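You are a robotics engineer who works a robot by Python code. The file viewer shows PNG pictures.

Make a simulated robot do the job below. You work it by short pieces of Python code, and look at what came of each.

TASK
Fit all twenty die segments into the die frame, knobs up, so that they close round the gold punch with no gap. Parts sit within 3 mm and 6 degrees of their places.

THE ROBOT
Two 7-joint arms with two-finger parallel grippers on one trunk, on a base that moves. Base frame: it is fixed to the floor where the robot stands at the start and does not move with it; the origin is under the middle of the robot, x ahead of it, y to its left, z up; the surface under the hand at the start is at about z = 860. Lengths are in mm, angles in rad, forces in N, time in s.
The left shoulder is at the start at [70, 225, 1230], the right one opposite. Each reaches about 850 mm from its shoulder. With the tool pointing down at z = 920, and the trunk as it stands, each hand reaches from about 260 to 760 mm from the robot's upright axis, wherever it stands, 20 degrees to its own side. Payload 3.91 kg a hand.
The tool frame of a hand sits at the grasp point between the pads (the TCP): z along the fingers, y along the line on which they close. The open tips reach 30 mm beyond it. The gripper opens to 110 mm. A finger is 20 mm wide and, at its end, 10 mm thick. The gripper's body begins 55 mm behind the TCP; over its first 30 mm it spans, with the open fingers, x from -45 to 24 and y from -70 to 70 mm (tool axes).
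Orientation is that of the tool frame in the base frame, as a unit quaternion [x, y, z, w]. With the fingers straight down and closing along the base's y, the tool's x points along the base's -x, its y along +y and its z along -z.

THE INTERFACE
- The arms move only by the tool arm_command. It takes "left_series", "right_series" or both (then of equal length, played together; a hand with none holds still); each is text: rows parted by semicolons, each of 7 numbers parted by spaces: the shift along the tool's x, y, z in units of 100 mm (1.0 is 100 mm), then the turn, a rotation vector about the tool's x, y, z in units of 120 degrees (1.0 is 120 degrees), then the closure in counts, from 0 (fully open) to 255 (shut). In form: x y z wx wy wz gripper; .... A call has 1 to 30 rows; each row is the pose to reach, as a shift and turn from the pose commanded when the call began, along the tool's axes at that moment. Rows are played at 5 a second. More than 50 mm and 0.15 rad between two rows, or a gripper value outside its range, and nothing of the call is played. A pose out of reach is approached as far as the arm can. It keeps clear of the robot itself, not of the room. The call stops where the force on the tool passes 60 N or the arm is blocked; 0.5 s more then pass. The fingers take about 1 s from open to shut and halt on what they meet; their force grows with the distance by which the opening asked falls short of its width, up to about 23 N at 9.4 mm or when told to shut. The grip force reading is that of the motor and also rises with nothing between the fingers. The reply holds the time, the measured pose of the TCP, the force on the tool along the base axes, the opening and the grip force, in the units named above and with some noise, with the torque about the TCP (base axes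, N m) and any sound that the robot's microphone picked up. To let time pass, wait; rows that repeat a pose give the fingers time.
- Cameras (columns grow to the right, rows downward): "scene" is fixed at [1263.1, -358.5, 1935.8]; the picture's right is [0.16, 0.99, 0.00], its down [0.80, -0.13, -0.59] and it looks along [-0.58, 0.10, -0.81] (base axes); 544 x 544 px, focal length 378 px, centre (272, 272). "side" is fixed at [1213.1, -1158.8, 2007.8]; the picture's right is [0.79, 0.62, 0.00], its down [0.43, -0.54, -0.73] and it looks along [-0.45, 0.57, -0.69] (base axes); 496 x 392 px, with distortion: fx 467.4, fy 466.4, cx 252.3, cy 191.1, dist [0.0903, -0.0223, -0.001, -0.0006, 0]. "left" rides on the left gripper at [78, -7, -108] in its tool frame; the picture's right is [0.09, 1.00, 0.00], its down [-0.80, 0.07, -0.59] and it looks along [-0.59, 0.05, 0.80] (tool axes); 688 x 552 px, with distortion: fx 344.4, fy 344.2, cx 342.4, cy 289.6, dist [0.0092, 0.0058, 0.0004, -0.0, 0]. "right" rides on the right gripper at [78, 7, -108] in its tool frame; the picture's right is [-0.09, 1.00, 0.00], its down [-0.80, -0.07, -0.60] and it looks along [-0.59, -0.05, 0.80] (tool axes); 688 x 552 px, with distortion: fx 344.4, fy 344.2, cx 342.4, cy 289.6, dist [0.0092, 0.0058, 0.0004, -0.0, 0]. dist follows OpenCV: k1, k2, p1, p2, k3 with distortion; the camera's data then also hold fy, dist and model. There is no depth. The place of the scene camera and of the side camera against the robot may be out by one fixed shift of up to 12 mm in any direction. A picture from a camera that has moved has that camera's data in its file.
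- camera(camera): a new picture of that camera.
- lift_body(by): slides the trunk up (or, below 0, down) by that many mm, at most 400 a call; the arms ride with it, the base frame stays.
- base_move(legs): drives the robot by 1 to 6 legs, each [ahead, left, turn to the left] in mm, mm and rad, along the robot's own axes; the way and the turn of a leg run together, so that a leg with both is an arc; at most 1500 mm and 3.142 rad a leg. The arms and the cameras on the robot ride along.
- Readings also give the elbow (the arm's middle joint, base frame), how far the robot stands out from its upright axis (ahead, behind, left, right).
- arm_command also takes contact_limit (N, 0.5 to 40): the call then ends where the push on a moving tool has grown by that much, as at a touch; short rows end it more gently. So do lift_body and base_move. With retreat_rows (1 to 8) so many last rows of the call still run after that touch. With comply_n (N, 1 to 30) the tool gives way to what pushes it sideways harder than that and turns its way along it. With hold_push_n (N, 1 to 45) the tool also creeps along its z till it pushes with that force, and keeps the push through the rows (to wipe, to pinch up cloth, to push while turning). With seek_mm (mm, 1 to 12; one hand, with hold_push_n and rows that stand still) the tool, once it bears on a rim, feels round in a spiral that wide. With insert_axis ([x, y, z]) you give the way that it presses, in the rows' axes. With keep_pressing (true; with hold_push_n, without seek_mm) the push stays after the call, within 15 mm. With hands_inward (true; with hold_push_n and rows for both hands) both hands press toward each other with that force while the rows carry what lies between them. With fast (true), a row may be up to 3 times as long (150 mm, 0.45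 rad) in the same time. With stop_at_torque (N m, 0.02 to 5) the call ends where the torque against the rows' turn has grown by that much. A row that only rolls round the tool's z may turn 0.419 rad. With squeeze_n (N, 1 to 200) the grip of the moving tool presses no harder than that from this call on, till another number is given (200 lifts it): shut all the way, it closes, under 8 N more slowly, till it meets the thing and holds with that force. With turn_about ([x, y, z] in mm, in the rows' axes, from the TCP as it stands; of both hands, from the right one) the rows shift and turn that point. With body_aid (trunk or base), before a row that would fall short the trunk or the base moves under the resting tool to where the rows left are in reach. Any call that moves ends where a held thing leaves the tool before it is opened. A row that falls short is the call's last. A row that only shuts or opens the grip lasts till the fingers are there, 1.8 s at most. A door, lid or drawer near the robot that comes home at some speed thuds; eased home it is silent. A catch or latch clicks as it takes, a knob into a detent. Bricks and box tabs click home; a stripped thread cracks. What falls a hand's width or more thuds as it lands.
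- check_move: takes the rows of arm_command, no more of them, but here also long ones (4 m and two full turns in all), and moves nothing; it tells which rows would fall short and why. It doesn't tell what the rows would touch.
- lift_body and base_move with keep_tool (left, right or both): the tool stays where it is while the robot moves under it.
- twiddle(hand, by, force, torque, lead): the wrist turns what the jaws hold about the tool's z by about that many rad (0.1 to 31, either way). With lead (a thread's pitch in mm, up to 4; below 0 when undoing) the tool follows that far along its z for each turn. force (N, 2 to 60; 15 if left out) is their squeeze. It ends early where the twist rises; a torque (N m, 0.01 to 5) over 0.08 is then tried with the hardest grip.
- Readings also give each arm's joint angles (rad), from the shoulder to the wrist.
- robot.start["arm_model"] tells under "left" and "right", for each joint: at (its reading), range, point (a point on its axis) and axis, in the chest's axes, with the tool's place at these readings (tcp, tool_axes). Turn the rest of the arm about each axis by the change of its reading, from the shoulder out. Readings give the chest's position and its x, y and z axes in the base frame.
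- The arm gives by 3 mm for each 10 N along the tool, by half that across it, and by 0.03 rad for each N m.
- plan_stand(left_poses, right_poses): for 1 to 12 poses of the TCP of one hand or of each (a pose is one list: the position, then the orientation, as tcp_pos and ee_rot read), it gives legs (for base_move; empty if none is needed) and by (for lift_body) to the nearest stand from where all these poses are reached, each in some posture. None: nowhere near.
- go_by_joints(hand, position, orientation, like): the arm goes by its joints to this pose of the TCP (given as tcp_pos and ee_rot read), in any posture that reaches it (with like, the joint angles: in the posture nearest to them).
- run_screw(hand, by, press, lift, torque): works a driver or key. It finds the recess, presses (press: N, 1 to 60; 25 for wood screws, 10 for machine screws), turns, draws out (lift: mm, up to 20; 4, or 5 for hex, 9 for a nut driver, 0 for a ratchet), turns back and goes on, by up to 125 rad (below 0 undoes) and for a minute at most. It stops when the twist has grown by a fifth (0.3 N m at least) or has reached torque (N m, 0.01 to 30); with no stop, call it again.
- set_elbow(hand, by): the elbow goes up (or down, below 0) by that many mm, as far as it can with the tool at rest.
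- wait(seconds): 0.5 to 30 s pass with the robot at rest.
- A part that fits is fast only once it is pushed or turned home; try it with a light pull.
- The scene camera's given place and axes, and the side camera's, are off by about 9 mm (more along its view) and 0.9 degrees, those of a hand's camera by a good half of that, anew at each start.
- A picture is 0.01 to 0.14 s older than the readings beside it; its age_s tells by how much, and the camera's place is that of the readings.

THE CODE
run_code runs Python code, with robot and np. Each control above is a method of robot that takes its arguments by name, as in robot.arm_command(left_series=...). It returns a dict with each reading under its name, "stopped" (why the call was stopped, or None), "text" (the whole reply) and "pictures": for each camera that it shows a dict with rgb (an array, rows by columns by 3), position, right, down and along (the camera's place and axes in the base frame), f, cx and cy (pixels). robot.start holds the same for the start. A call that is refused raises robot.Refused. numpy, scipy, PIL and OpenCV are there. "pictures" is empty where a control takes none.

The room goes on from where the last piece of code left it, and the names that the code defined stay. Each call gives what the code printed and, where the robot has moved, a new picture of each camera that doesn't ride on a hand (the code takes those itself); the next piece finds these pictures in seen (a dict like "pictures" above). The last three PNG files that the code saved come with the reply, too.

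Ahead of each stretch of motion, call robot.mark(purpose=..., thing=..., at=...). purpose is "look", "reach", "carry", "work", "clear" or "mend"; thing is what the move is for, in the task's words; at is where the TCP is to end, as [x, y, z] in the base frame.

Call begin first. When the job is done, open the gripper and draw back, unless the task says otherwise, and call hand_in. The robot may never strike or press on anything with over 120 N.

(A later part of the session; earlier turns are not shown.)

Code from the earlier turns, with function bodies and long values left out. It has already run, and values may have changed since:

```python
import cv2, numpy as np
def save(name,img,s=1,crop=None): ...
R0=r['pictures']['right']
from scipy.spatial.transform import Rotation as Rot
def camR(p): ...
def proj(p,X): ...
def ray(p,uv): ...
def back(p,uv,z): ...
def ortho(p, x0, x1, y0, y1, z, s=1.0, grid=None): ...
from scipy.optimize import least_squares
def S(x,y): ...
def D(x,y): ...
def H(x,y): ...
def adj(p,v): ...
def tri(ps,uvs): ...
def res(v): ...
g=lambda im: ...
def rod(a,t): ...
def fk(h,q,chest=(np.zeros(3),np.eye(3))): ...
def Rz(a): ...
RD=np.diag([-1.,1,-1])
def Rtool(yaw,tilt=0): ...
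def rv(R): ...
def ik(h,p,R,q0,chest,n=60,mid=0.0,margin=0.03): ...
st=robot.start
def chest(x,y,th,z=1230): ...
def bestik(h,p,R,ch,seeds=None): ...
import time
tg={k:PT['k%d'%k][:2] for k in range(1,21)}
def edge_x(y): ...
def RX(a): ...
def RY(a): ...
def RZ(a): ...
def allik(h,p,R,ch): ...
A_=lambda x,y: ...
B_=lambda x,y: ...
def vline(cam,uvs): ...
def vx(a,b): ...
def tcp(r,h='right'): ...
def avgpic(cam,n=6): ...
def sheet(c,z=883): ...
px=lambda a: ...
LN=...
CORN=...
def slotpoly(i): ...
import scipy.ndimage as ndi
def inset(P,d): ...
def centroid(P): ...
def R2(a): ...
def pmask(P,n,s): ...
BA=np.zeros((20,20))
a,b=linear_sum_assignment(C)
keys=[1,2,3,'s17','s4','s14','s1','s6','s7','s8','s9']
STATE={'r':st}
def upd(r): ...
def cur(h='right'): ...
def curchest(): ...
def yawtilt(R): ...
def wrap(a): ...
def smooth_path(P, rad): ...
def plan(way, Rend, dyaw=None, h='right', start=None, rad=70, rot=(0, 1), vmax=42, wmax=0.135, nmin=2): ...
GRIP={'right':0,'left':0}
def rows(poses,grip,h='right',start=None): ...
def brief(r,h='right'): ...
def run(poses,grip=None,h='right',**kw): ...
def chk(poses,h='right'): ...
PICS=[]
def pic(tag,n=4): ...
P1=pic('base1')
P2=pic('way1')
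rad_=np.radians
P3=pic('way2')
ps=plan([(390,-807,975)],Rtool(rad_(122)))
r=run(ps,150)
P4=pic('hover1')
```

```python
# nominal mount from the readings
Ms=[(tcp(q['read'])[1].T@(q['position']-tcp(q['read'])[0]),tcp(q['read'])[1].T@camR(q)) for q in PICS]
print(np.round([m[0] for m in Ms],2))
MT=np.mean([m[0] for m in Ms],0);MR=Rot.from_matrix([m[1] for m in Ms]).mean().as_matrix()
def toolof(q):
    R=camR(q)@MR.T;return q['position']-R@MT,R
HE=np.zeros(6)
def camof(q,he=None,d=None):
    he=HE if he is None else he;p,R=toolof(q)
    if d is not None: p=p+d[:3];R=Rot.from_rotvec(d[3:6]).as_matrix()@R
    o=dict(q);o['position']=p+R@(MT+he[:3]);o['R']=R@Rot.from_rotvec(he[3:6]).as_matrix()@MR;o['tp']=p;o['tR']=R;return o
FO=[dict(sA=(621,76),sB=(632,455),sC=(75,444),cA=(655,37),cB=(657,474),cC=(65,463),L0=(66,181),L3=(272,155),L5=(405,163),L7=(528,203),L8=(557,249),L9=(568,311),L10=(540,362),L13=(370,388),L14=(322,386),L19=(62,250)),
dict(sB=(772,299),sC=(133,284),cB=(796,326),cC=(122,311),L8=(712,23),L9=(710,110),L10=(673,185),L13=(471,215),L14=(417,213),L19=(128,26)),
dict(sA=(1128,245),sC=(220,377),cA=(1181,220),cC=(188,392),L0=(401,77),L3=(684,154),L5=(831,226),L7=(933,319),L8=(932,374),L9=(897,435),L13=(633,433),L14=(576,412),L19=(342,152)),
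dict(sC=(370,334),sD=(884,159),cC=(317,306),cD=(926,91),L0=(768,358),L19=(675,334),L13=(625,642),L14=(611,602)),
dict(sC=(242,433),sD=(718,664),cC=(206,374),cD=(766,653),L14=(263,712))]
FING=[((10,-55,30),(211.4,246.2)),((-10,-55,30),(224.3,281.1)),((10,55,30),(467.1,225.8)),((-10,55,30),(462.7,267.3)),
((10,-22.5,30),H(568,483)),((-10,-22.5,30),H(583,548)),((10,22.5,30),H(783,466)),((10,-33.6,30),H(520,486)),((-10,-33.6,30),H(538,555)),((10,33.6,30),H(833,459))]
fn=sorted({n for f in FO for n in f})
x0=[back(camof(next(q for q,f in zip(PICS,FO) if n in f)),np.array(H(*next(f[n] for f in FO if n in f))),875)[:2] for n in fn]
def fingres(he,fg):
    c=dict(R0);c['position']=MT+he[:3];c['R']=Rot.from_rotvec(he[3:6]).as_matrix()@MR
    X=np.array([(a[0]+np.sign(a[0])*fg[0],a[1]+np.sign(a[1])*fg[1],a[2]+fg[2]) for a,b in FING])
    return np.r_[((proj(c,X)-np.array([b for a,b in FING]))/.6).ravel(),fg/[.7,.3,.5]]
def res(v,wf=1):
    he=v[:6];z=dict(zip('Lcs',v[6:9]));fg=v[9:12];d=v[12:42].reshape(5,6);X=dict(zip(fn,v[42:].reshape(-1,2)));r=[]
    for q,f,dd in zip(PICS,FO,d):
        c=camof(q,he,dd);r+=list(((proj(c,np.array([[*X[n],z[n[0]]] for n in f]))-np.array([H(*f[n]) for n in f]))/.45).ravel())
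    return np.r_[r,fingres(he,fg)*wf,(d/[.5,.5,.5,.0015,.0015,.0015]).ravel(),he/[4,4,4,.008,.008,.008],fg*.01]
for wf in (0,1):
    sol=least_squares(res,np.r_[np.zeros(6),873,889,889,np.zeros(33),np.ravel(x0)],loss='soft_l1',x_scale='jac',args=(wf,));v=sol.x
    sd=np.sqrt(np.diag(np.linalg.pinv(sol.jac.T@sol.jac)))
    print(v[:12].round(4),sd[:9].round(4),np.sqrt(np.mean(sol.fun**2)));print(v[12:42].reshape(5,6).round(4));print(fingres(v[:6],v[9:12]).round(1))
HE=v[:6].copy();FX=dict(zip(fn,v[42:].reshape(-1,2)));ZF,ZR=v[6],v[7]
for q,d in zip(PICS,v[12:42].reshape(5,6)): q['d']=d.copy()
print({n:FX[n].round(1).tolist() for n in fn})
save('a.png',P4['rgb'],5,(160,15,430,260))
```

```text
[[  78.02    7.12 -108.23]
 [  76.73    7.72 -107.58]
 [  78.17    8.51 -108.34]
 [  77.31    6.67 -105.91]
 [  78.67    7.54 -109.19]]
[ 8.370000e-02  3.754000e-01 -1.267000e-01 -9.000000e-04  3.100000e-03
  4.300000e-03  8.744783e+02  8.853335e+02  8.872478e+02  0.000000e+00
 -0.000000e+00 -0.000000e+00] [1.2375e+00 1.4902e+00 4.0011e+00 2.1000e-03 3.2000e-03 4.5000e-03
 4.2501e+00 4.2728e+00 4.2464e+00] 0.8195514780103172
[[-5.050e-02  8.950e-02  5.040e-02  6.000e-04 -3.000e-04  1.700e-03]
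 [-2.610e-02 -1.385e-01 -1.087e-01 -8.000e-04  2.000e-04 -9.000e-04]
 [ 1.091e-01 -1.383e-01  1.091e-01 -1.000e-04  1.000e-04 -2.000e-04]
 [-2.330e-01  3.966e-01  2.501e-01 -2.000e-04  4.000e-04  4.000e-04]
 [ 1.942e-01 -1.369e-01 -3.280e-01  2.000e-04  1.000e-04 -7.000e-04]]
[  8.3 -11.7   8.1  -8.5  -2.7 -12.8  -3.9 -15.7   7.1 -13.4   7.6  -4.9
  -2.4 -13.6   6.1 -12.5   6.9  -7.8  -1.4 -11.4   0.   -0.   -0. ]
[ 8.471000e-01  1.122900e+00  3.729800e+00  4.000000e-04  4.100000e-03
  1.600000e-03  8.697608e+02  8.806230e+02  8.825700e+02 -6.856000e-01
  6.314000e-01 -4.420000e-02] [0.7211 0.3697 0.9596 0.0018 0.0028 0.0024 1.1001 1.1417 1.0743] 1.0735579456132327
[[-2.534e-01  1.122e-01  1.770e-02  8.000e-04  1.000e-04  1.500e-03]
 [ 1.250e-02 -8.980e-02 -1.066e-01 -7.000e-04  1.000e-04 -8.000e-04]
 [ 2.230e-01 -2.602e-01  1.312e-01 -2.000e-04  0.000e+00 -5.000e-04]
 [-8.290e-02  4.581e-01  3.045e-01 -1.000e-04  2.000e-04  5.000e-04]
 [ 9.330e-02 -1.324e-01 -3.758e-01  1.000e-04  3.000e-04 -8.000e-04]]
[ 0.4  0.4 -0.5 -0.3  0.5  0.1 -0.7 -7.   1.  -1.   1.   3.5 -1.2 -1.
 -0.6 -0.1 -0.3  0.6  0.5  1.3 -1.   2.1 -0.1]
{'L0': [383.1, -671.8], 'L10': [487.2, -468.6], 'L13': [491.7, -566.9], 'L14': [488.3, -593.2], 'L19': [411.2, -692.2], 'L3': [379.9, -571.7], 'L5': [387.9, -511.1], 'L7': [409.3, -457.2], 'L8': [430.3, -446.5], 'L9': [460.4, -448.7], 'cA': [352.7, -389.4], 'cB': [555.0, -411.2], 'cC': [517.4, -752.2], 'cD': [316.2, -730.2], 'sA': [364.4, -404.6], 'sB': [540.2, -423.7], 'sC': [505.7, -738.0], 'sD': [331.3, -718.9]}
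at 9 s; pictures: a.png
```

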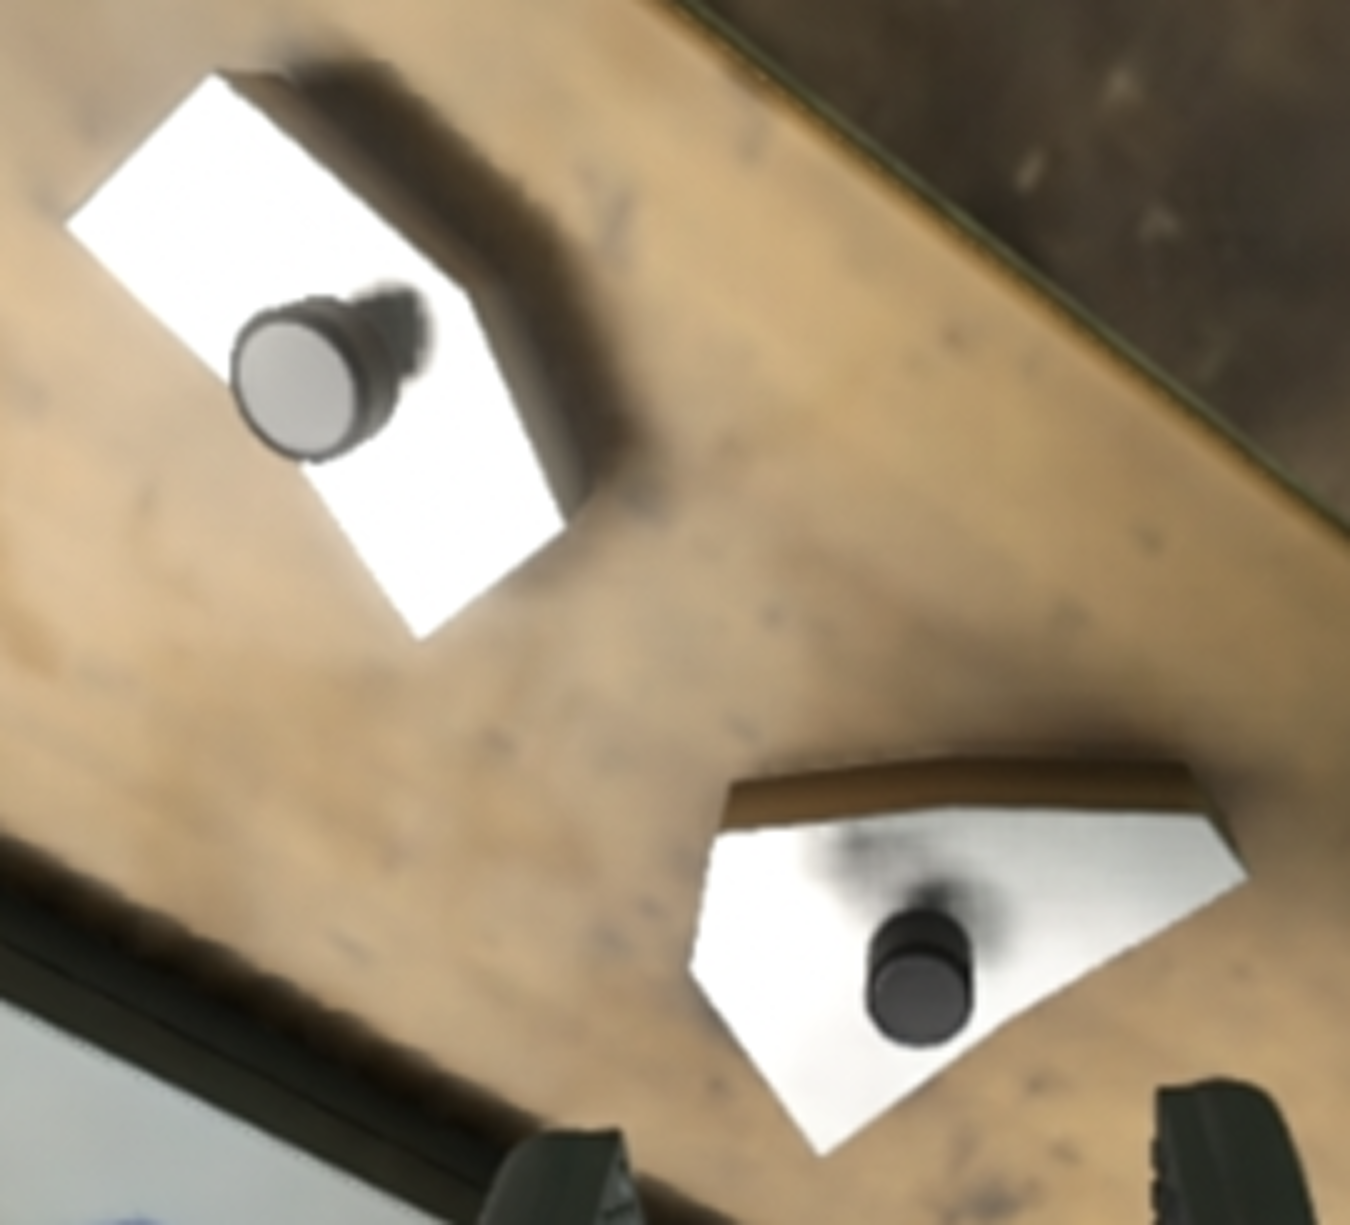

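```python
# keep the true camera-in-tool, with the nominal mount as reference
old=MT.copy();MT=np.array([78.,7.,-108.]);HE[:3]+=old-MT
def samp(img,uv): return ndi.map_coordinates(img,[uv[...,1],uv[...,0]],order=1,mode='nearest')
def toolcam(he=None):
    he=HE if he is None else he;c=dict(R0);c['position']=MT+he[:3];c['R']=Rot.from_rotvec(he[3:6]).as_matrix()@MR;return c
def handmask(q,dil=2):
    gp=q['read']['right_finger_gap']/2;c=toolcam();m=np.zeros((552,688),np.uint8)
    cv2.fillPoly(m,[np.array([(0,455),(40,392),(65,366),(595,342),(645,375),(688,440),(688,552),(0,552)])],1)
    for s in(-1,1):
        for (x,y0,y1,z0,z1) in [(10.2,0,10.5,0,30.3),(10.5,0,15.5,-25,7),(11,0,19,-60,-15)]:
            u=proj(c,np.array([(a,s*(gp+b),d) for a in(-x,x) for b in(y0,y1) for d in(z0,z1)]))
            cv2.fillConvexPoly(m,cv2.convexHull(np.round(u*16).astype(np.int32)),1,shift=4)
    return ndi.binary_dilation(m,iterations=dil) if dil else m>0
# carry the rough map over into the new fit
src=np.array([LN[i][1] for i in (0,3,5,7,8,9,10,13,14,19)]);dst=np.array([FX['L%d'%i] for i in (0,3,5,7,8,9,10,13,14,19)])
Aff=np.linalg.lstsq(np.c_[src,np.ones(10)],dst,rcond=None)[0];af=lambda P:np.c_[P,np.ones(len(P))]@Aff
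LN=[af(l) for l in LN];CORN={k:af(c) for k,c in CORN.items()}
def overlay(q,polys,box,z,s=4,cam=None):
    c=camof(q,d=q.get('d')) if cam is None else cam;im=ortho(c,*box,z,s).copy()
    for P,col in polys: cv2.polylines(im,[np.round((P-[box[0],box[2]])[:,::-1]*s*16).astype(np.int32)],True,col,1,cv2.LINE_AA,4)
    return im
FB=(305,565,-760,-380)
for n,q in zip('abc',(P2,P3,P1)):
    q2=dict(q);q2['rgb']=np.where(handmask(q)[...,None],q['rgb']//2+np.array([100,0,0],np.uint8),q['rgb'])
    save(n+'.png',overlay(q2,[(slotpoly(i),(255,0,0)) for i in range(20)],FB,ZF))
```

```text
at 9 s; pictures: a.png, b.png, c.png
```

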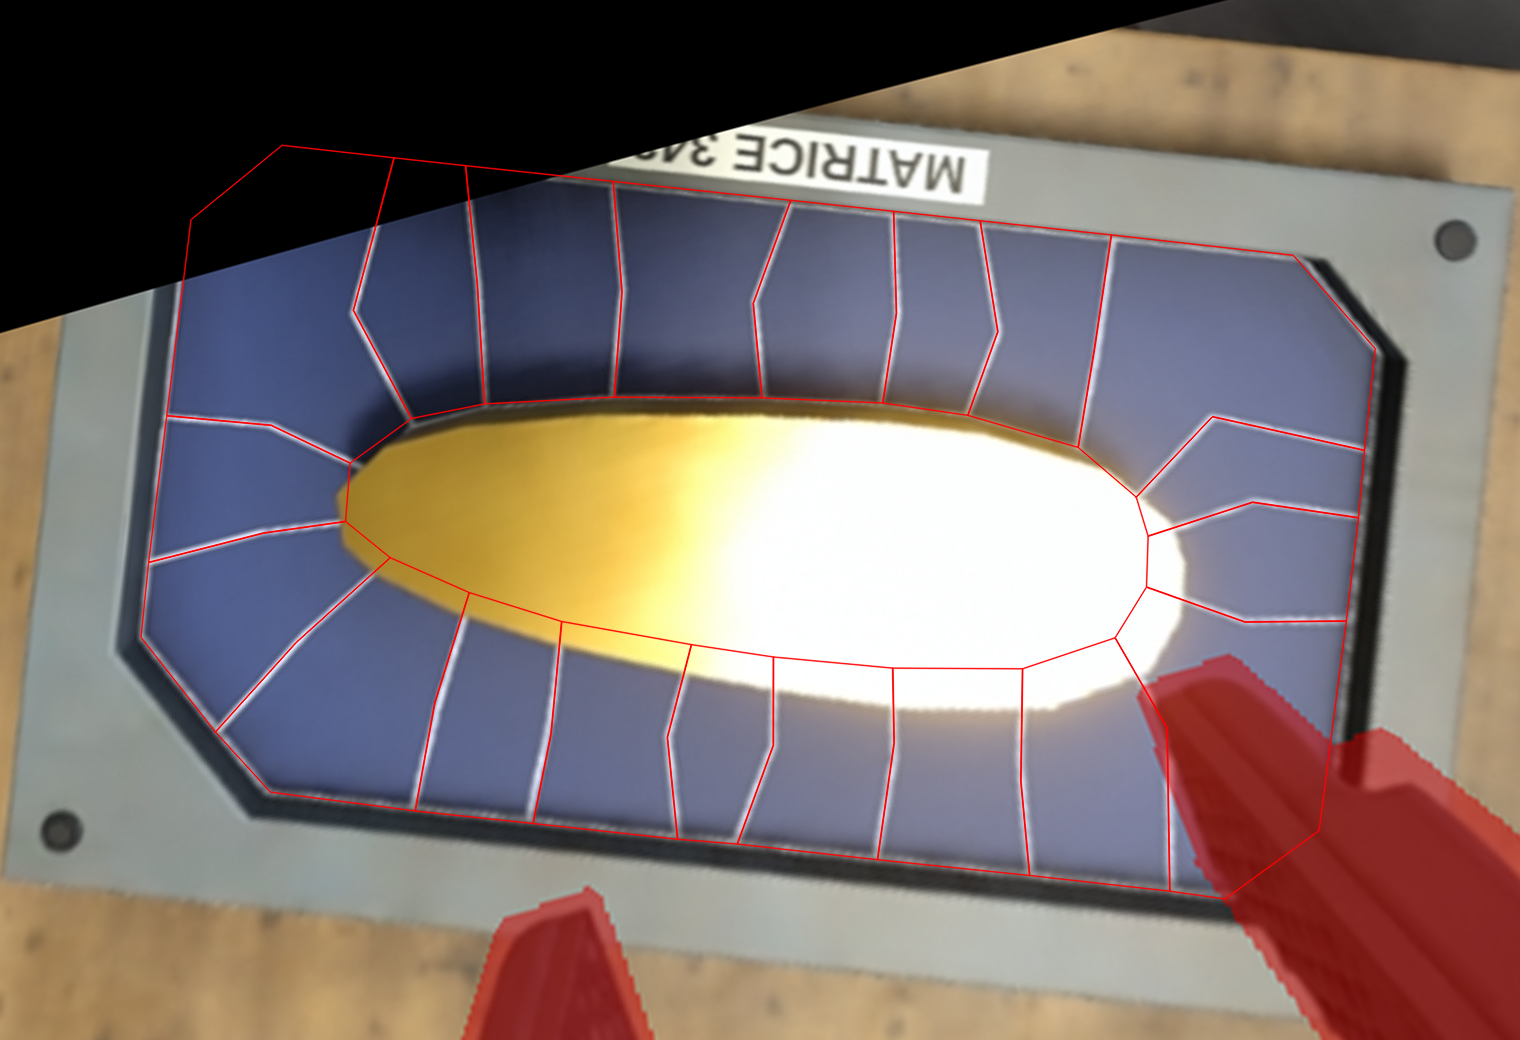

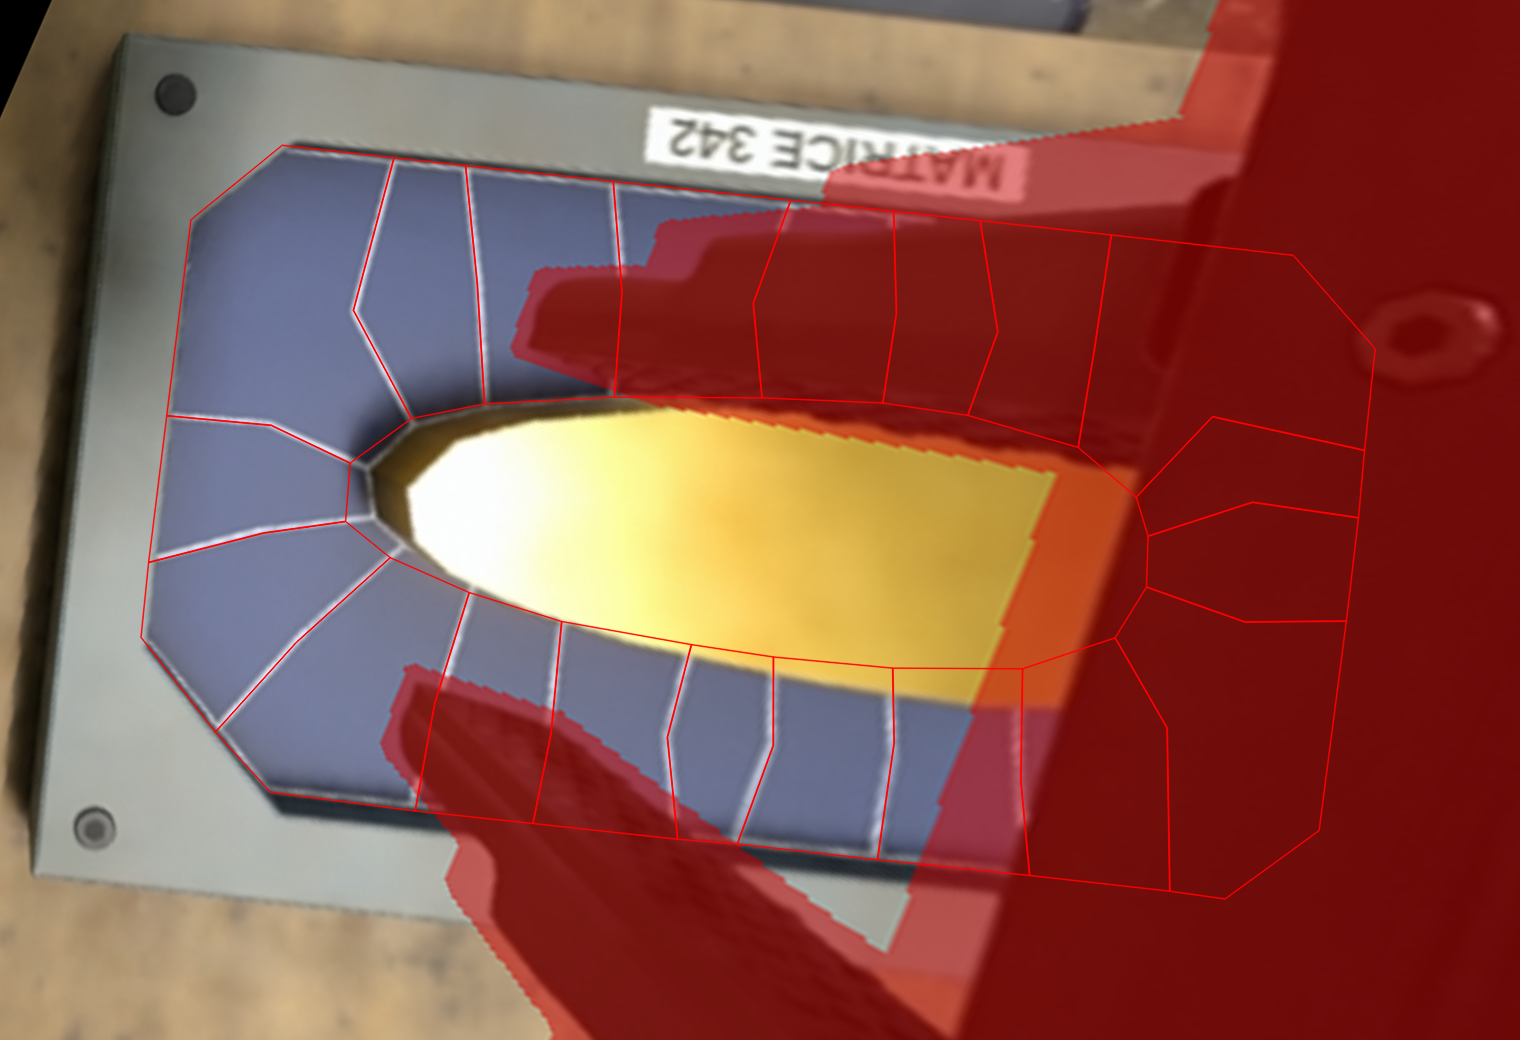

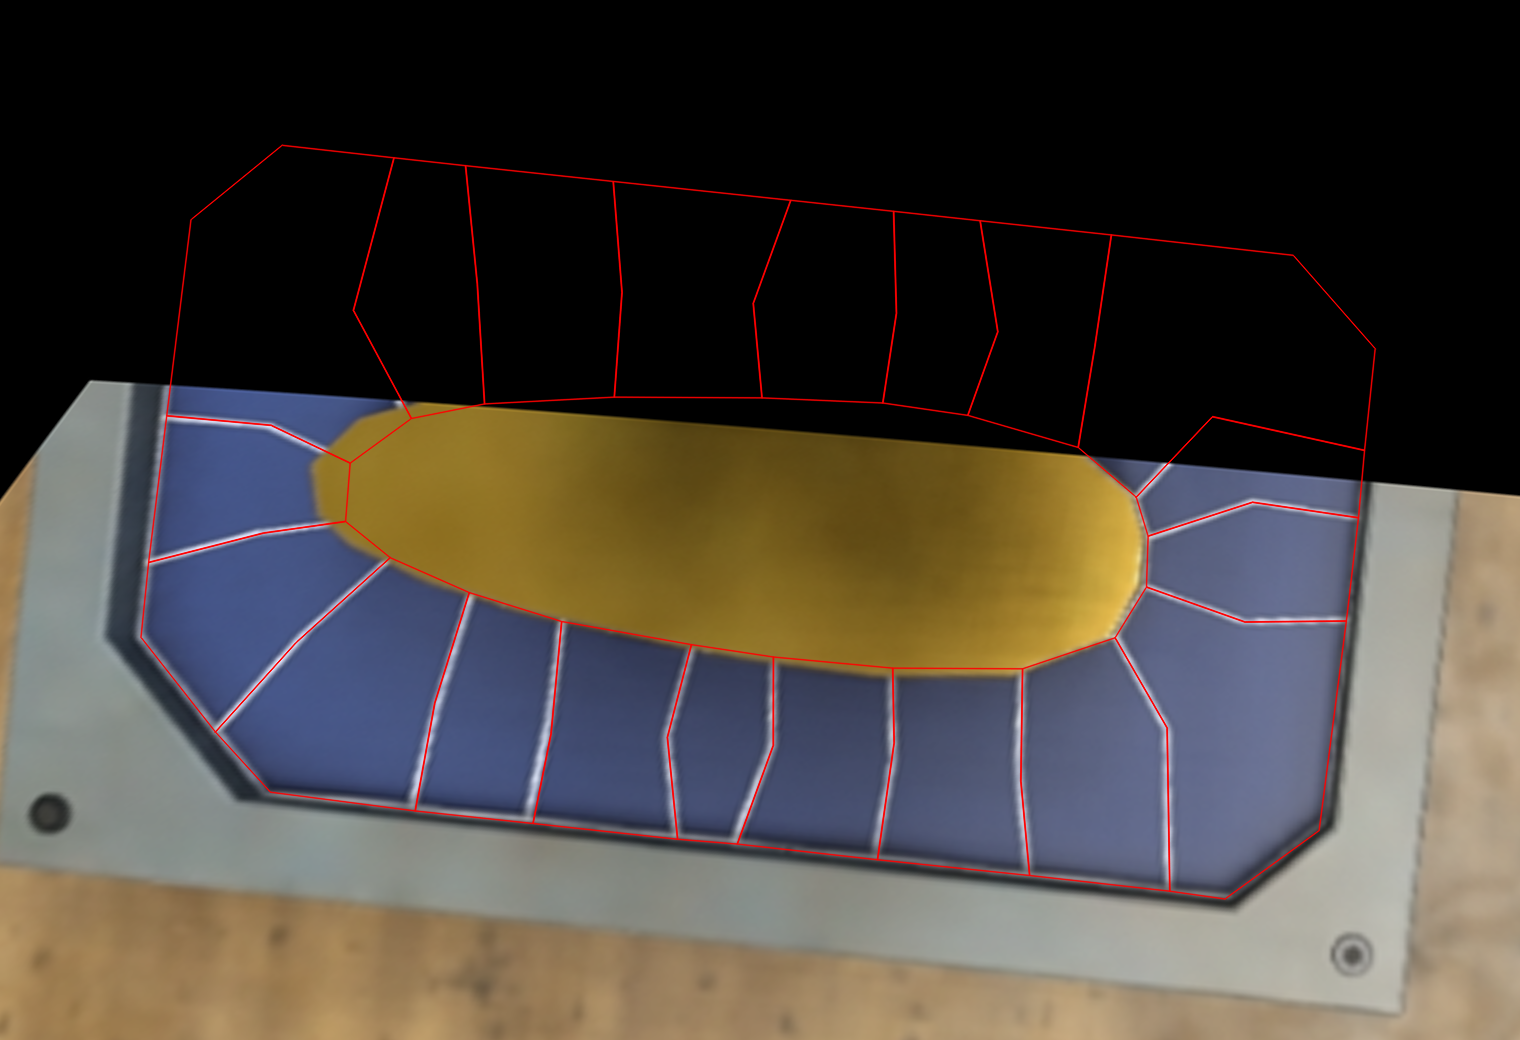

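```python
o4=lambda x,y:np.array([305+y/4,-760+x/4])
LN[19][2]=o4(369,467);LN[18][2]=o4(374,518);LN[17][2]=o4(404,546);LN[16][2]=o4(471,588)
FM=dict(OUT=np.array([l[0] for l in LN]),KI=np.array([l[1] for l in LN]),IN=np.array([l[2] for l in LN]),
 OCT=np.vstack([CORN[19],CORN[6],CORN[9],CORN[16],CORN[17]]),REC=np.array([FX['c'+c] for c in 'ABCD']),Z=np.array([ZF,ZR,ZF+22,0.5,1.0]))
FM['OCT'][1]=o4(287,148)
SIDE=[1]*7+[3]*3+[5]*7+[6,7,7]
FK_=['OUT','KI','IN','OCT','REC','Z']
def packF(F): return np.concatenate([F[k].ravel() for k in FK_])
def unpackF(v):
    o={};i=0
    for k in FK_: n=FM[k].size;o[k]=v[i:i+n].reshape(FM[k].shape);i+=n
    return o
def z3(P,z): return np.c_[P,np.full(len(P),z)]
def segsF(F):
    zf,zr,zp,ep,er=F['Z'];cyc=lambda P:np.stack([P,np.roll(P,-1,0)],1)
    return np.concatenate([np.stack([z3(F['OUT'],zf),z3(F['KI'],zf)],1),np.stack([z3(F['KI'],zf),z3(F['IN'],zf)],1),cyc(z3(F['IN'],zf)),cyc(z3(F['OCT'],zf)),
        cyc(z3(inset(F['IN'],ep),zp)),cyc(z3(inset(F['OCT'],-er),zr)),cyc(z3(F['REC'],zr))])
KIND=np.array([0]*40+[1]*28+[2]*20+[3]*8+[4]*4)
def slotpoly(i,F=None):
    F=FM if F is None else F;j=(i+1)%20;cs={6:[2,3],9:[4,5],16:[6],17:[7],19:[0,1]}.get(i,[])
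    return np.vstack([F['IN'][i],F['KI'][i],F['OUT'][i]]+[F['OCT'][c] for c in cs]+[F['OUT'][j],F['KI'][j],F['IN'][j]])
HX0,HY0,HS=280,-800,2
def rast(Hm,P,z):
    m=np.zeros(Hm.shape,np.uint8);cv2.fillPoly(m,[np.round((P-[HX0,HY0])[:,::-1]*HS*16).astype(np.int32)],1,shift=4);Hm[(m>0)&(Hm<z)]=z
def circ(c,r,n=16): a=np.arange(n)*2*np.pi/n;return np.asarray(c)[:2]+r*np.c_[np.cos(a),np.sin(a)]
def hmap(prisms=()):
    zf,zr,zp,ep,er=FM['Z'];Hm=np.zeros((320*HS,460*HS),np.float32);rast(Hm,FM['REC'],zr)
    m=np.zeros_like(Hm);rast(m,inset(FM['OCT'],-er),1);Hm[m>0]=zf;rast(Hm,inset(FM['IN'],ep),zp)
    for P,z in prisms: rast(Hm,P,z)
    return Hm
def visible(X,C,Hm,tol=.8):
    ok=np.ones(len(X),bool);d=C-X;d=d/d[:,2:]
    for t in np.arange(1.2,42,.8):
        Y=X+d*t;i=np.clip(np.round((Y[:,0]-HX0)*HS).astype(int),0,Hm.shape[0]-1);j=np.clip(np.round((Y[:,1]-HY0)*HS).astype(int),0,Hm.shape[1]-1)
        ok&=Hm[i,j]<Y[:,2]
    return ok
def inimg(u,mask):
    ok=(u[:,0]>4)&(u[:,0]<683)&(u[:,1]>4)&(u[:,1]<547);ui=np.round(np.clip(u,0,[687,551])).astype(int);return ok&~mask[ui[:,1],ui[:,0]]
OFF=np.arange(-6,6.01,.25)
def profiles(q,u,n):
    uv=u[:,None]+OFF[None,:,None]*n[:,None];im=q['rgb'].astype(np.float32);return np.stack([samp(im[...,c],uv) for c in range(3)],-1)
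def peak(s,win,sig=None):
    w=np.abs(OFF)<=win;t=np.where(w,s*(np.exp(-.5*(OFF/sig)**2) if sig else 1),-1e9)
    loc=np.zeros(s.shape,bool);loc[:,1:-1]=(s[:,1:-1]>=s[:,:-2])&(s[:,1:-1]>s[:,2:]);t=np.where(loc,t,-1e9)
    k=np.clip(t.argmax(1),2,len(OFF)-3);i=np.arange(len(s));a,b,c=s[i,k-2],s[i,k],s[i,k+2]
    return OFF[k]+.5*np.clip(.5*(a-c)/np.minimum(a-2*b+c,-1e-6),-1,1),np.where(t.max(1)>-1e8,b,0)
def stepstr(pr): return np.linalg.norm(ndi.gaussian_filter1d(pr,2.5,axis=1,order=1),axis=2)*4
def measureF(q,c,win=2.5,prisms=None,mask=None,step=2.0):
    SG=segsF(FM);ids=[];ts=[]
    for k,(A,B) in enumerate(SG):
        L=np.linalg.norm(B-A);t=np.arange(2.5,L-2.4,step*(1 if KIND[k]<3 else 1.5))/L;ids+=[k]*len(t);ts+=list(t)
    ids=np.array(ids);ts=np.array(ts);A,B=SG[ids,0],SG[ids,1];X=A+(B-A)*ts[:,None];e=(B-A)/np.linalg.norm(B-A,axis=1)[:,None]
    u=proj(c,X);tg_=proj(c,X+e)-u;n=np.c_[-tg_[:,1],tg_[:,0]]/(np.linalg.norm(tg_,axis=1)[:,None]+1e-9)
    m=handmask(q,3)|(q['held'] if 'held' in q else False) if mask is None else mask
    Hm=hmap(q.get('prisms',()) if prisms is None else prisms);ok=inimg(u,m)&visible(X,c['position'],Hm)
    nn=np.c_[-e[:,1],e[:,0],0*ts]
    for s in(-1,1): ok&=(KIND[ids]>0)|visible(X+s*2*nn,c['position'],Hm)
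    ids,ts,u,n=ids[ok],ts[ok],u[ok],n[ok];pr=profiles(q,u,n);kd=KIND[ids]
    o1,s1=peak(-ndi.gaussian_filter1d(pr[...,0],4,axis=1,order=2)*16,win);o2,s2=peak(stepstr(pr),win,win*.8)
    o=np.where(kd<2,o1,o2);good=np.where(kd<2,s1>6,s2>8)
    return dict(id=ids[good],t=ts[good],u=(u+n*o[:,None])[good],n=n[good],w=np.array([1/.25,1/.5,1/.45,1/.45,1/.45])[kd[good]])
def edgeres(c,SG,M):
    X=SG[M['id'],0]+(SG[M['id'],1]-SG[M['id'],0])*M['t'][:,None];return ((proj(c,X)-M['u'])*M['n']).sum(1)*M['w']
DS=np.array([.35,.35,.35,.001,.001,.001])
def bundle(pics,wins=(3,2,1.5),extra=None):
    global FM,HE,FG
    for win in wins:
        Ms=[measureF(q,camof(q,d=q.get('d')),win) for q in pics];f0=packF(FM);nF=len(f0);n=len(pics)
        def res(v):
            he=v[:6];F=unpackF(v[9:9+nF]);d=v[9+nF:].reshape(n,6);SG=segsF(F);r=[edgeres(camof(q,he,dd),SG,M)*.5 for q,dd,M in zip(pics,d,Ms)]
            A=F['OCT'][SIDE];B=F['OCT'][(np.array(SIDE)+1)%8];e=(B-A)/np.linalg.norm(B-A,axis=1)[:,None];w=F['OUT']-A
            return np.concatenate(r+[(w[:,0]*e[:,1]-w[:,1]*e[:,0])/.05,(v[9:9+nF]-f0)/2,(d/DS).ravel(),he/[4,4,4,.008,.008,.008],fingres(he,v[6:9])]+([extra(he)] if extra else []))
        v=np.r_[HE,FG,f0,np.ravel([q.get('d',np.zeros(6)) for q in pics])]
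        sol=least_squares(res,v,loss='cauchy',f_scale=1.5,x_scale='jac',max_nfev=12);v=sol.x
        HE=v[:6].copy();FG=v[6:9].copy();FM=unpackF(v[9:9+nF].copy())
        for q,d in zip(pics,v[9+nF:].reshape(n,6)):q['d']=d.copy()
    sd=np.sqrt(np.diag(np.linalg.pinv(sol.jac.T@sol.jac)));print('HE',HE.round(4),sd[:6].round(4),'FG',FG.round(2),'Z',FM['Z'].round(2))
    for q,M in zip(pics,Ms):
        e=edgeres(camof(q,d=q['d']),segsF(FM),M)/M['w'];print(q['tag'],q['d'].round(4),[(int((KIND[M['id']]==k).sum()),round(float(np.median(np.abs(e[KIND[M['id']]==k]))),2)) for k in range(5)])
FG=np.zeros(3);FING=[f for i,f in enumerate(FING) if i not in(3,5)]
for q in PICS: q['d']=np.zeros(6)
np.set_printoptions(suppress=True,linewidth=170)
t=time.time();bundle(PICS,(4,3,2,1.5));print(time.time()-t)
def drawF(q,c=None,s=2,polys=()):
    c=camof(q,d=q.get('d')) if c is None else c;im=cv2.resize(q['rgb'],None,fx=s,fy=s,interpolation=cv2.INTER_CUBIC);M=measureF(q,c,2)
    SG=segsF(FM);X=SG[M['id'],0]+(SG[M['id'],1]-SG[M['id'],0])*M['t'][:,None]
    for u,k in zip(proj(c,X),KIND[M['id']]): cv2.circle(im,tuple(int(a) for a in np.round(((u+.5)*s-.5)*16)),14,[(255,0,0),(255,0,255),(0,255,0),(0,255,255),(255,255,0)][k],-1,cv2.LINE_AA,4)
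    for P,col in polys: cv2.polylines(im,[np.round(((proj(c,P)+.5)*s-.5)*16).astype(np.int32)],True,col,1,cv2.LINE_AA,4)
    return im
save('a.png',drawF(P2)[:760]);save('b.png',drawF(P3)[:760])
```

```text
HE [0.6238 1.633  3.9136 0.0004 0.0042 0.0019] [0.3822 0.2226 0.6966 0.0008 0.0009 0.0015] FG [-0.68  0.59  0.02] Z [869.69 880.74 893.2    0.2    0.54]
start [-0.0616  0.2787 -0.0251  0.      0.0006  0.0005] [(420, 0.06), (300, 0.22), (183, 0.09), (238, 0.19), (285, 0.2)]
base1 [-0.0044 -0.1172 -0.1734  0.0003  0.     -0.0014] [(256, 0.05), (176, 0.2), (108, 0.1), (152, 0.12), (185, 0.27)]
way1 [ 0.1541 -0.1504 -0.2483 -0.0005 -0.0006 -0.0013] [(392, 0.06), (386, 0.11), (183, 0.09), (216, 0.12), (239, 0.21)]
way2 [-0.0217  0.2489  1.0724  0.0001 -0.0002  0.002 ] [(207, 0.05), (154, 0.1), (86, 0.1), (123, 0.3), (173, 0.29)]
hover1 [ 0.7271 -0.3901 -0.1114 -0.0011 -0.0017 -0.0008] [(100, 0.07), (75, 0.08), (2, 0.12), (78, 0.21), (125, 0.18)]
25.776604890823364
at 9 s; pictures: a.png, b.png
```

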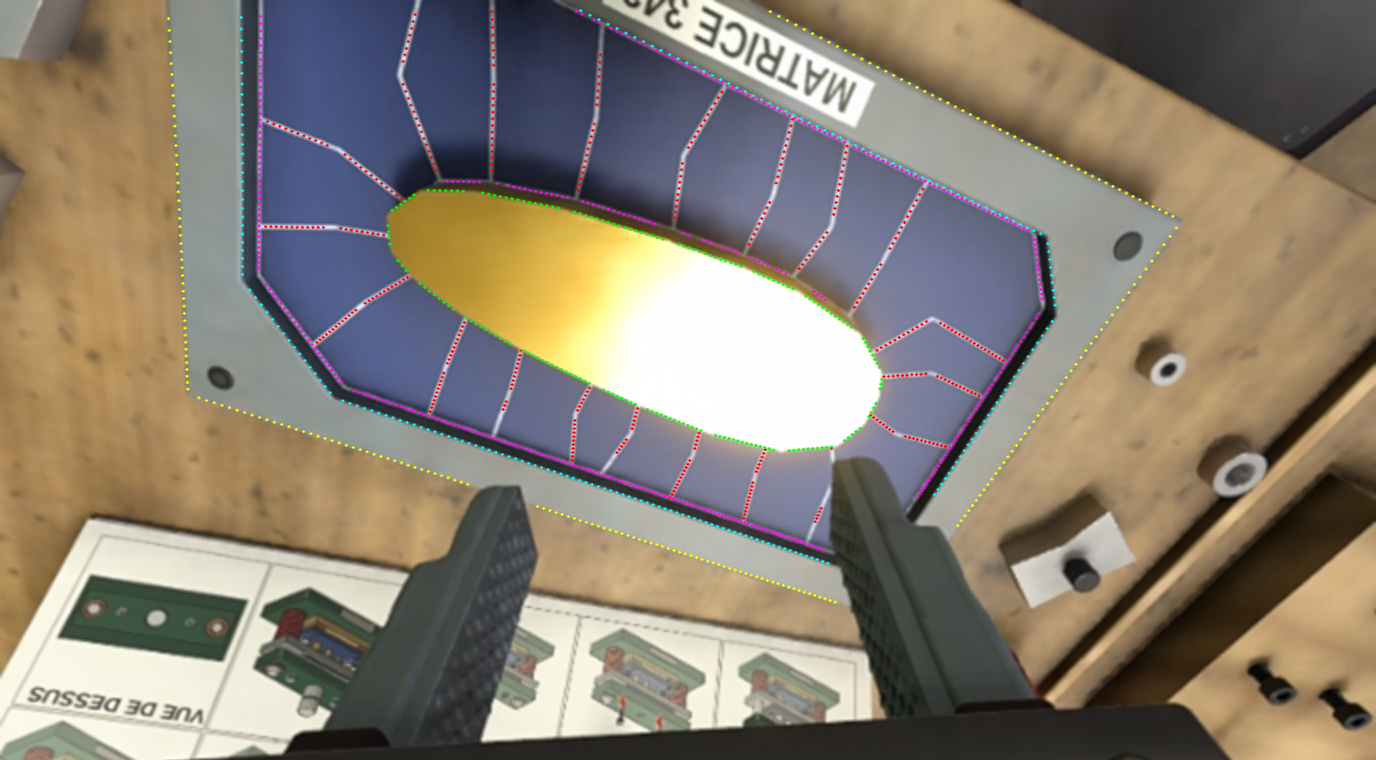

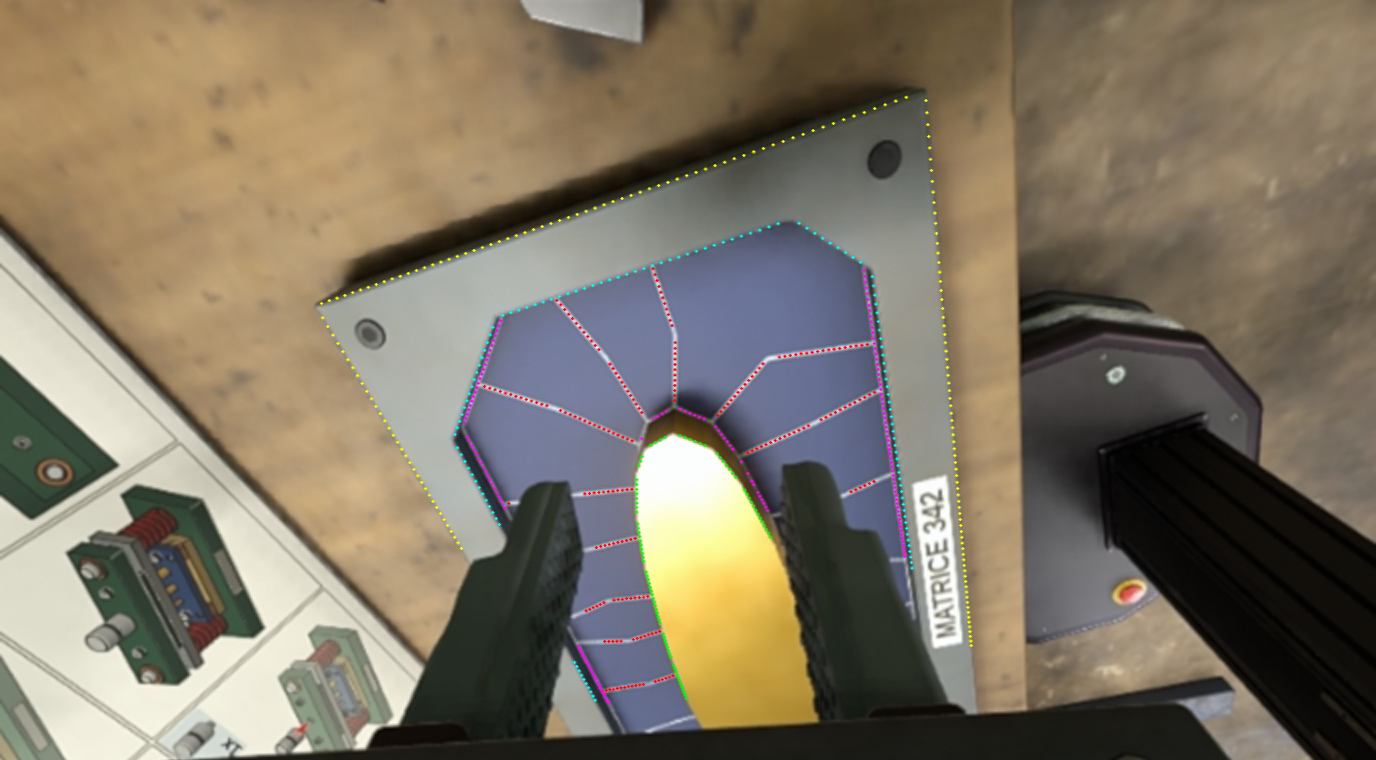

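```python
cm=lambda q:camof(q,d=q.get('d'))
k3o={0:[(779,311),(836,348),(773,423),(730,391)],1:[(965,105),(1025,153),(938,257),(892,215)],2:[(1111,512),(1137,559),(1032,608),(1010,568)]}
for j in range(4):
    print(tri([cm(PICS[i]) for i in k3o],[H(*k3o[i][j]) for i in k3o]).round(1))
print('knob top',tri([cm(PICS[i]) for i in range(3)],[H(784,378),H(965,188),H(1084,578)]).round(1))
print('washer1',tri([cm(PICS[i]) for i in (0,2)],[H(747,164),H(1168,369)]).round(1))
print('sign corner',tri([cm(PICS[i]) for i in (0,1,2)],[H(74,582),H(121,471),H(90,518)]).round(1))
T=[]
for z in (859,861,863):
    ims=[ortho(cm(PICS[i]),535,600,-720,-440,z,2).astype(float).mean(2) for i in (0,1,2)]
    hp=[a-ndi.gaussian_filter(a,6) for a in ims];print(z,[cv2.phaseCorrelate(hp[0][40:,:350],b[40:,:350],cv2.createHanningWindow((350,90),cv2.CV_64F)) for b in hp[1:]])
def u5(x,y): return (160+(x+.5)/5-.5,15+(y+.5)/5-.5)
for z in (876,878,880):
    top=back(cm(P4),np.array([u5(717,833),u5(1207,815),u5(215,73)]),z)
    print(z,[tri([cm(P4),dict(position=t+[0,0,100],R=RD,f=1,cx=0,cy=0)],[b,(0,0)]).round(1) for t,b in zip(top,[u5(732,781),u5(1189,763),u5(283,76)])])
save('a.png',np.hstack([ortho(cm(PICS[i]),455,545,-385,-295,878,6)[:540,:540] for i in range(3)]))
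```

```text
[ 468.  -337.3  879.1]
[ 489.3 -307.3  878.2]
[ 529.2 -341.4  879.2]
[ 509.1 -365.   877.7]
knob top [ 499.1 -336.5  890.6]
washer1 [ 402.4 -351.1  872. ]
sign corner [ 611.4 -821.2  861.5]
859 [((-1.7194087147186394, -0.39436054963776), 0.28054220008928155), ((-78.44528812357214, 1.260086946287828), 0.1035989441847218)]
861 [((-1.779642534043802, 1.0133535548487416), 0.36925930682590496), ((37.72998042271615, 1.119364196084561), 0.03697268422078712)]
863 [((-2.8544844258767625, 1.4076050003386698), 0.34441176915222016), ((-12.462620671617941, 22.070752660671666), -0.012068373795474834)]
876 [array([ 415.3, -806. ,  856.4]), array([ 364.7, -834. ,  856.6]), array([ 484.7, -850.6,  854.7])]
878 [array([ 415.4, -806.7,  858.6]), array([ 365.3, -834.5,  858.8]), array([ 484.1, -850.9,  856.9])]
880 [array([ 415.5, -807.5,  860.8]), array([ 365.9, -834.9,  861. ]), array([ 483.5, -851.2,  859.1])]
at 9 s; pictures: a.png
```

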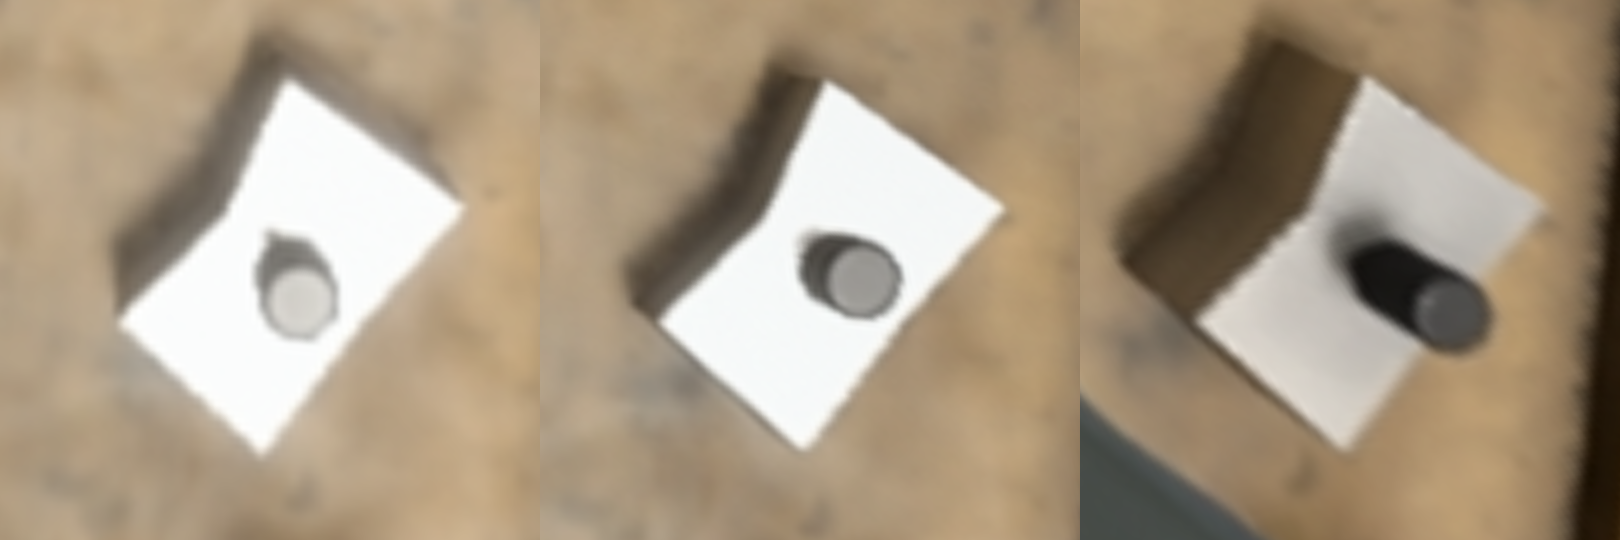

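```python
ZT=879.3;KH=15.5;KR=6.0;INS=0.6;TH=19.6
def local(i,e=None): P=slotpoly(i);return inset(P,INS if e is None else e)-centroid(P)
def knobmask(c,base,up=np.array([0,0,1.]),dil=3):
    ring=z3(circ((0,0),KR+.3),0);X=np.vstack([base+ring,base+ring+up*KH]);m=np.zeros((552,688),np.uint8)
    cv2.fillConvexPoly(m,cv2.convexHull(np.round(proj(c,X)*16).astype(np.int32)),1,shift=4);return ndi.binary_dilation(m,iterations=dil)
def edgepts(P,step=1.2,end=1.5):
    o=[]
    for k in range(len(P)):
        L=np.linalg.norm(P[(k+1)%len(P)]-P[k]);o+=[(k,t/L) for t in np.arange(end,L-end+.01,step)]
    o=np.array(o);return o[:,0].astype(int),o[:,1]
def ptson(P,k,t): return P[k]+(np.roll(P,-1,0)[k]-P[k])*t[:,None]
def measureP(q,c,X3,k,t,mask,win):
    X=ptson(X3,k,t);e=np.roll(X3,-1,0)[k]-X3[k];e/=np.linalg.norm(e,axis=1)[:,None];u=proj(c,X);tg_=proj(c,X+e)-u
    n=np.c_[-tg_[:,1],tg_[:,0]]/(np.linalg.norm(tg_,axis=1)[:,None]+1e-9);ok=inimg(u,mask);k,t,u,n=k[ok],t[ok],u[ok],n[ok]
    o,s=peak(stepstr(profiles(q,u,n)),win,win*.9);g_=s>6
    return k[g_],t[g_],(u+n*o[:,None])[g_],n[g_],ok.sum()
def fitflat(q,c,i,pose,z,mask,wins=(5.5,3,2),free=False):
    v=np.r_[pose,INS];k0,t0=edgepts(local(i));mk=lambda v:z3(local(i,v[3])@R2(v[2]).T+v[:2],z)
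    for win in wins:
        k,t,u,n,nv=measureP(q,c,mk(v),k0,t0,mask,win)
        if len(k)<12:return v,9,0
        f=lambda v:np.r_[((proj(c,ptson(mk(v),k,t))-u)*n).sum(1),(v[3]-INS)*(.5 if free else 30)]
        s=least_squares(f,v,loss='cauchy',f_scale=win/5,max_nfev=15);v=s.x
    e=np.abs(s.fun[:-1]);return v,(np.minimum(e,1.5).sum()+1.5*(nv-len(k)))/nv,nv/len(k0)
def findknob(q,c,xy,z,R=9):
    # circle of the knob's top, by edge strength round it
    a=np.linspace(0,2*np.pi,48,endpoint=False);dr=np.c_[np.cos(a),np.sin(a)];im=ortho(c,xy[0]-25,xy[0]+25.01,xy[1]-25,xy[1]+25.01,z+KH,4).astype(np.float32).mean(2)
    gx,gy=[ndi.gaussian_filter(im,1.5,order=o) for o in((1,0),(0,1))];best=None
    away=np.array(xy)-c['position'][:2];sh=-away*KH/(c['position'][2]-z);w=np.clip(dr@away/np.linalg.norm(away)+.3,0,.5)*2
    G=np.stack(np.meshgrid(np.arange(-R,R,.25),np.arange(-R,R,.25),indexing='ij'),-1).reshape(-1,2)
    def sc(G,r,w):
        U=(G[:,None]+r*dr+25)*4;gr=ndi.map_coordinates(gx,U.T,order=1).T*dr[:,0]+ndi.map_coordinates(gy,U.T,order=1).T*dr[:,1];return (np.sign(gr)*np.sqrt(np.abs(gr))*w).sum(1)
    nrm=np.array([-away[1],away[0]])/np.linalg.norm(away);w2=(np.abs(dr@nrm)>.9)*1.
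    S_=sc(G,KR,w)+sc(G+sh*.5,KR*.93,w2)+sc(G+sh*.9,KR*.88,w2);return np.array(xy)+G[S_.argmax()]
def identify(q,xy,cands,z=None,c=None,ntop=5,show=True):
    z=ZT if z is None else z;c=cm(q) if c is None else c;kn=findknob(q,c,xy,z);mask=handmask(q,3)|knobmask(c,np.r_[kn,z])
    box=(kn[0]-65,kn[0]+65.01,kn[1]-65,kn[1]+65.01);t=ortho(c,*box,z,1).astype(np.float32)+1
    c2=dict(c);c2['rgb']=(~mask).astype(np.float32);W=(ortho(c2,*box,z,1)>.7).astype(np.float32)
    m=(np.clip((t[...,2]/t[...,0]-.72)/.15,0,1)*np.clip((t.mean(2)-55)/25,0,1)).astype(np.float32)
    lab,n=ndi.label((m>.4)|(np.hypot(*np.mgrid[-65:65,-65:65])<9));m=m*ndi.binary_dilation(lab==lab[65,65],iterations=1);out=[]
    for i in cands:
        P=local(i);ee=[]
        for a in np.radians(np.arange(0,360,4)):
            T=pmask(P@R2(a).T,104,1).astype(np.float32);e=cv2.matchTemplate(W*(1-2*m),T,cv2.TM_CCORR);j=np.unravel_index(e.argmin(),e.shape);ee.append((e.min()+(W*m).sum(),kn[0]+j[0]-13,kn[1]+j[1]-13,a))
        ee=np.array(ee);lm=np.where((ee[:,0]<=np.roll(ee[:,0],1))&(ee[:,0]<np.roll(ee[:,0],-1)))[0];out+=[(ee[j,0],i,ee[j,1:]) for j in lm]
    out.sort(key=lambda a:a[0]);rs=[]
    for e,i,p in out[:ntop]:
        v,err,fr=fitflat(q,c,i,p,z,mask);rs.append((err,i,v,fr,e))
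    rs.sort(key=lambda a:a[0]);err,i,v,fr,e=rs[0];vf,ef,_=fitflat(q,c,i,v[:3],z,mask,(2,1.5),True)
    print('knob',kn.round(1),[(r[1],round(np.degrees(r[2][2])),round(float(r[0]),2),int(r[4])) for r in rs],'inset %.2f err %.2f vis %.2f'%(vf[3],ef,fr),'knob local',(R2(-vf[2])@(kn-vf[:2])).round(1))
    im=overlay(q,[(local(i)@R2(vf[2]).T+vf[:2],(255,0,0)),(circ(kn,KR),(0,255,0))],(kn[0]-50,kn[0]+50.01,kn[1]-50,kn[1]+50.01),z,5,c)
    u=((back(c,proj(c,z3(circ(kn,KR),z+KH)),z)[:,:2]-kn+50)[:,::-1]*80).astype(np.int32);cv2.polylines(im,[u],True,(0,255,255),1,cv2.LINE_AA,4)
    return dict(slot=i,pose=vf[:3],knob=kn,kl=R2(-vf[2])@(kn-vf[:2]),im=im,err=ef,alt=rs[1][0] if len(rs)>1 else 9)
t=time.time()
I=[identify(P4,(392,-806),range(20)),identify(P4,(469,-834),range(20)),identify(P1,(499,-337),range(20)),identify(P2,(499,-337),range(20)),identify(R0,(697,-337),range(20)),identify(R0,(670,-248),range(20))]
print(time.time()-t)
save('a.png',np.vstack([np.hstack([a['im'] for a in I[:3]]),np.hstack([a['im'] for a in I[3:]])]))
```

```text
knob [ 388.2 -805.5] [(17, 108, 0.12, 83), (11, 62, 0.8, 451), (3, 59, 0.89, 387), (0, 41, 0.92, 443), (10, 45, 1.09, 443)] inset 0.53 err 0.12 vis 0.99 knob local [ 0. -0.]
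knob [ 467.2 -833.5] [(8, 57, 0.7, 191), (15, 169, 0.95, 192), (8, 253, 1.0, 247), (12, 339, 1.0, 273), (15, 342, 1.16, 275)] inset 1.35 err 0.77 vis 0.89 knob local [ 2.8 -4. ]
knob [ 499.2 -337. ] [(11, 320, 0.66, 443), (11, 147, 0.68, 436), (10, 133, 0.78, 439), (1, 137, 0.81, 395), (1, 321, 0.94, 399)] inset -0.08 err 0.69 vis 1.00 knob local [-1.6  1.2]
knob [ 498.8 -337.5] [(11, 146, 0.59, 151), (11, 322, 0.65, 204), (1, 136, 0.74, 203), (1, 321, 0.79, 200), (10, 136, 0.86, 235)] inset 0.81 err 0.58 vis 0.90 knob local [-1.5 -0.6]
knob [ 697.2 -336.5] [(18, 278, 0.43, 231), (18, 277, 0.44, 230), (11, 186, 0.52, 235), (3, 185, 0.56, 239), (11, 9, 0.83, 268)] inset 1.20 err 0.22 vis 0.69 knob local [0.5 3.4]
knob [ 671.2 -247. ] [(11, 326, 0.21, 108), (11, 140, 0.4, 113), (2, 322, 0.51, 153), (1, 153, 0.55, 147), (10, 314, 0.65, 152)] inset 0.31 err 0.18 vis 0.72 knob local [-0.1  0.8]
17.27329921722412
at 9 s; pictures: a.png
```

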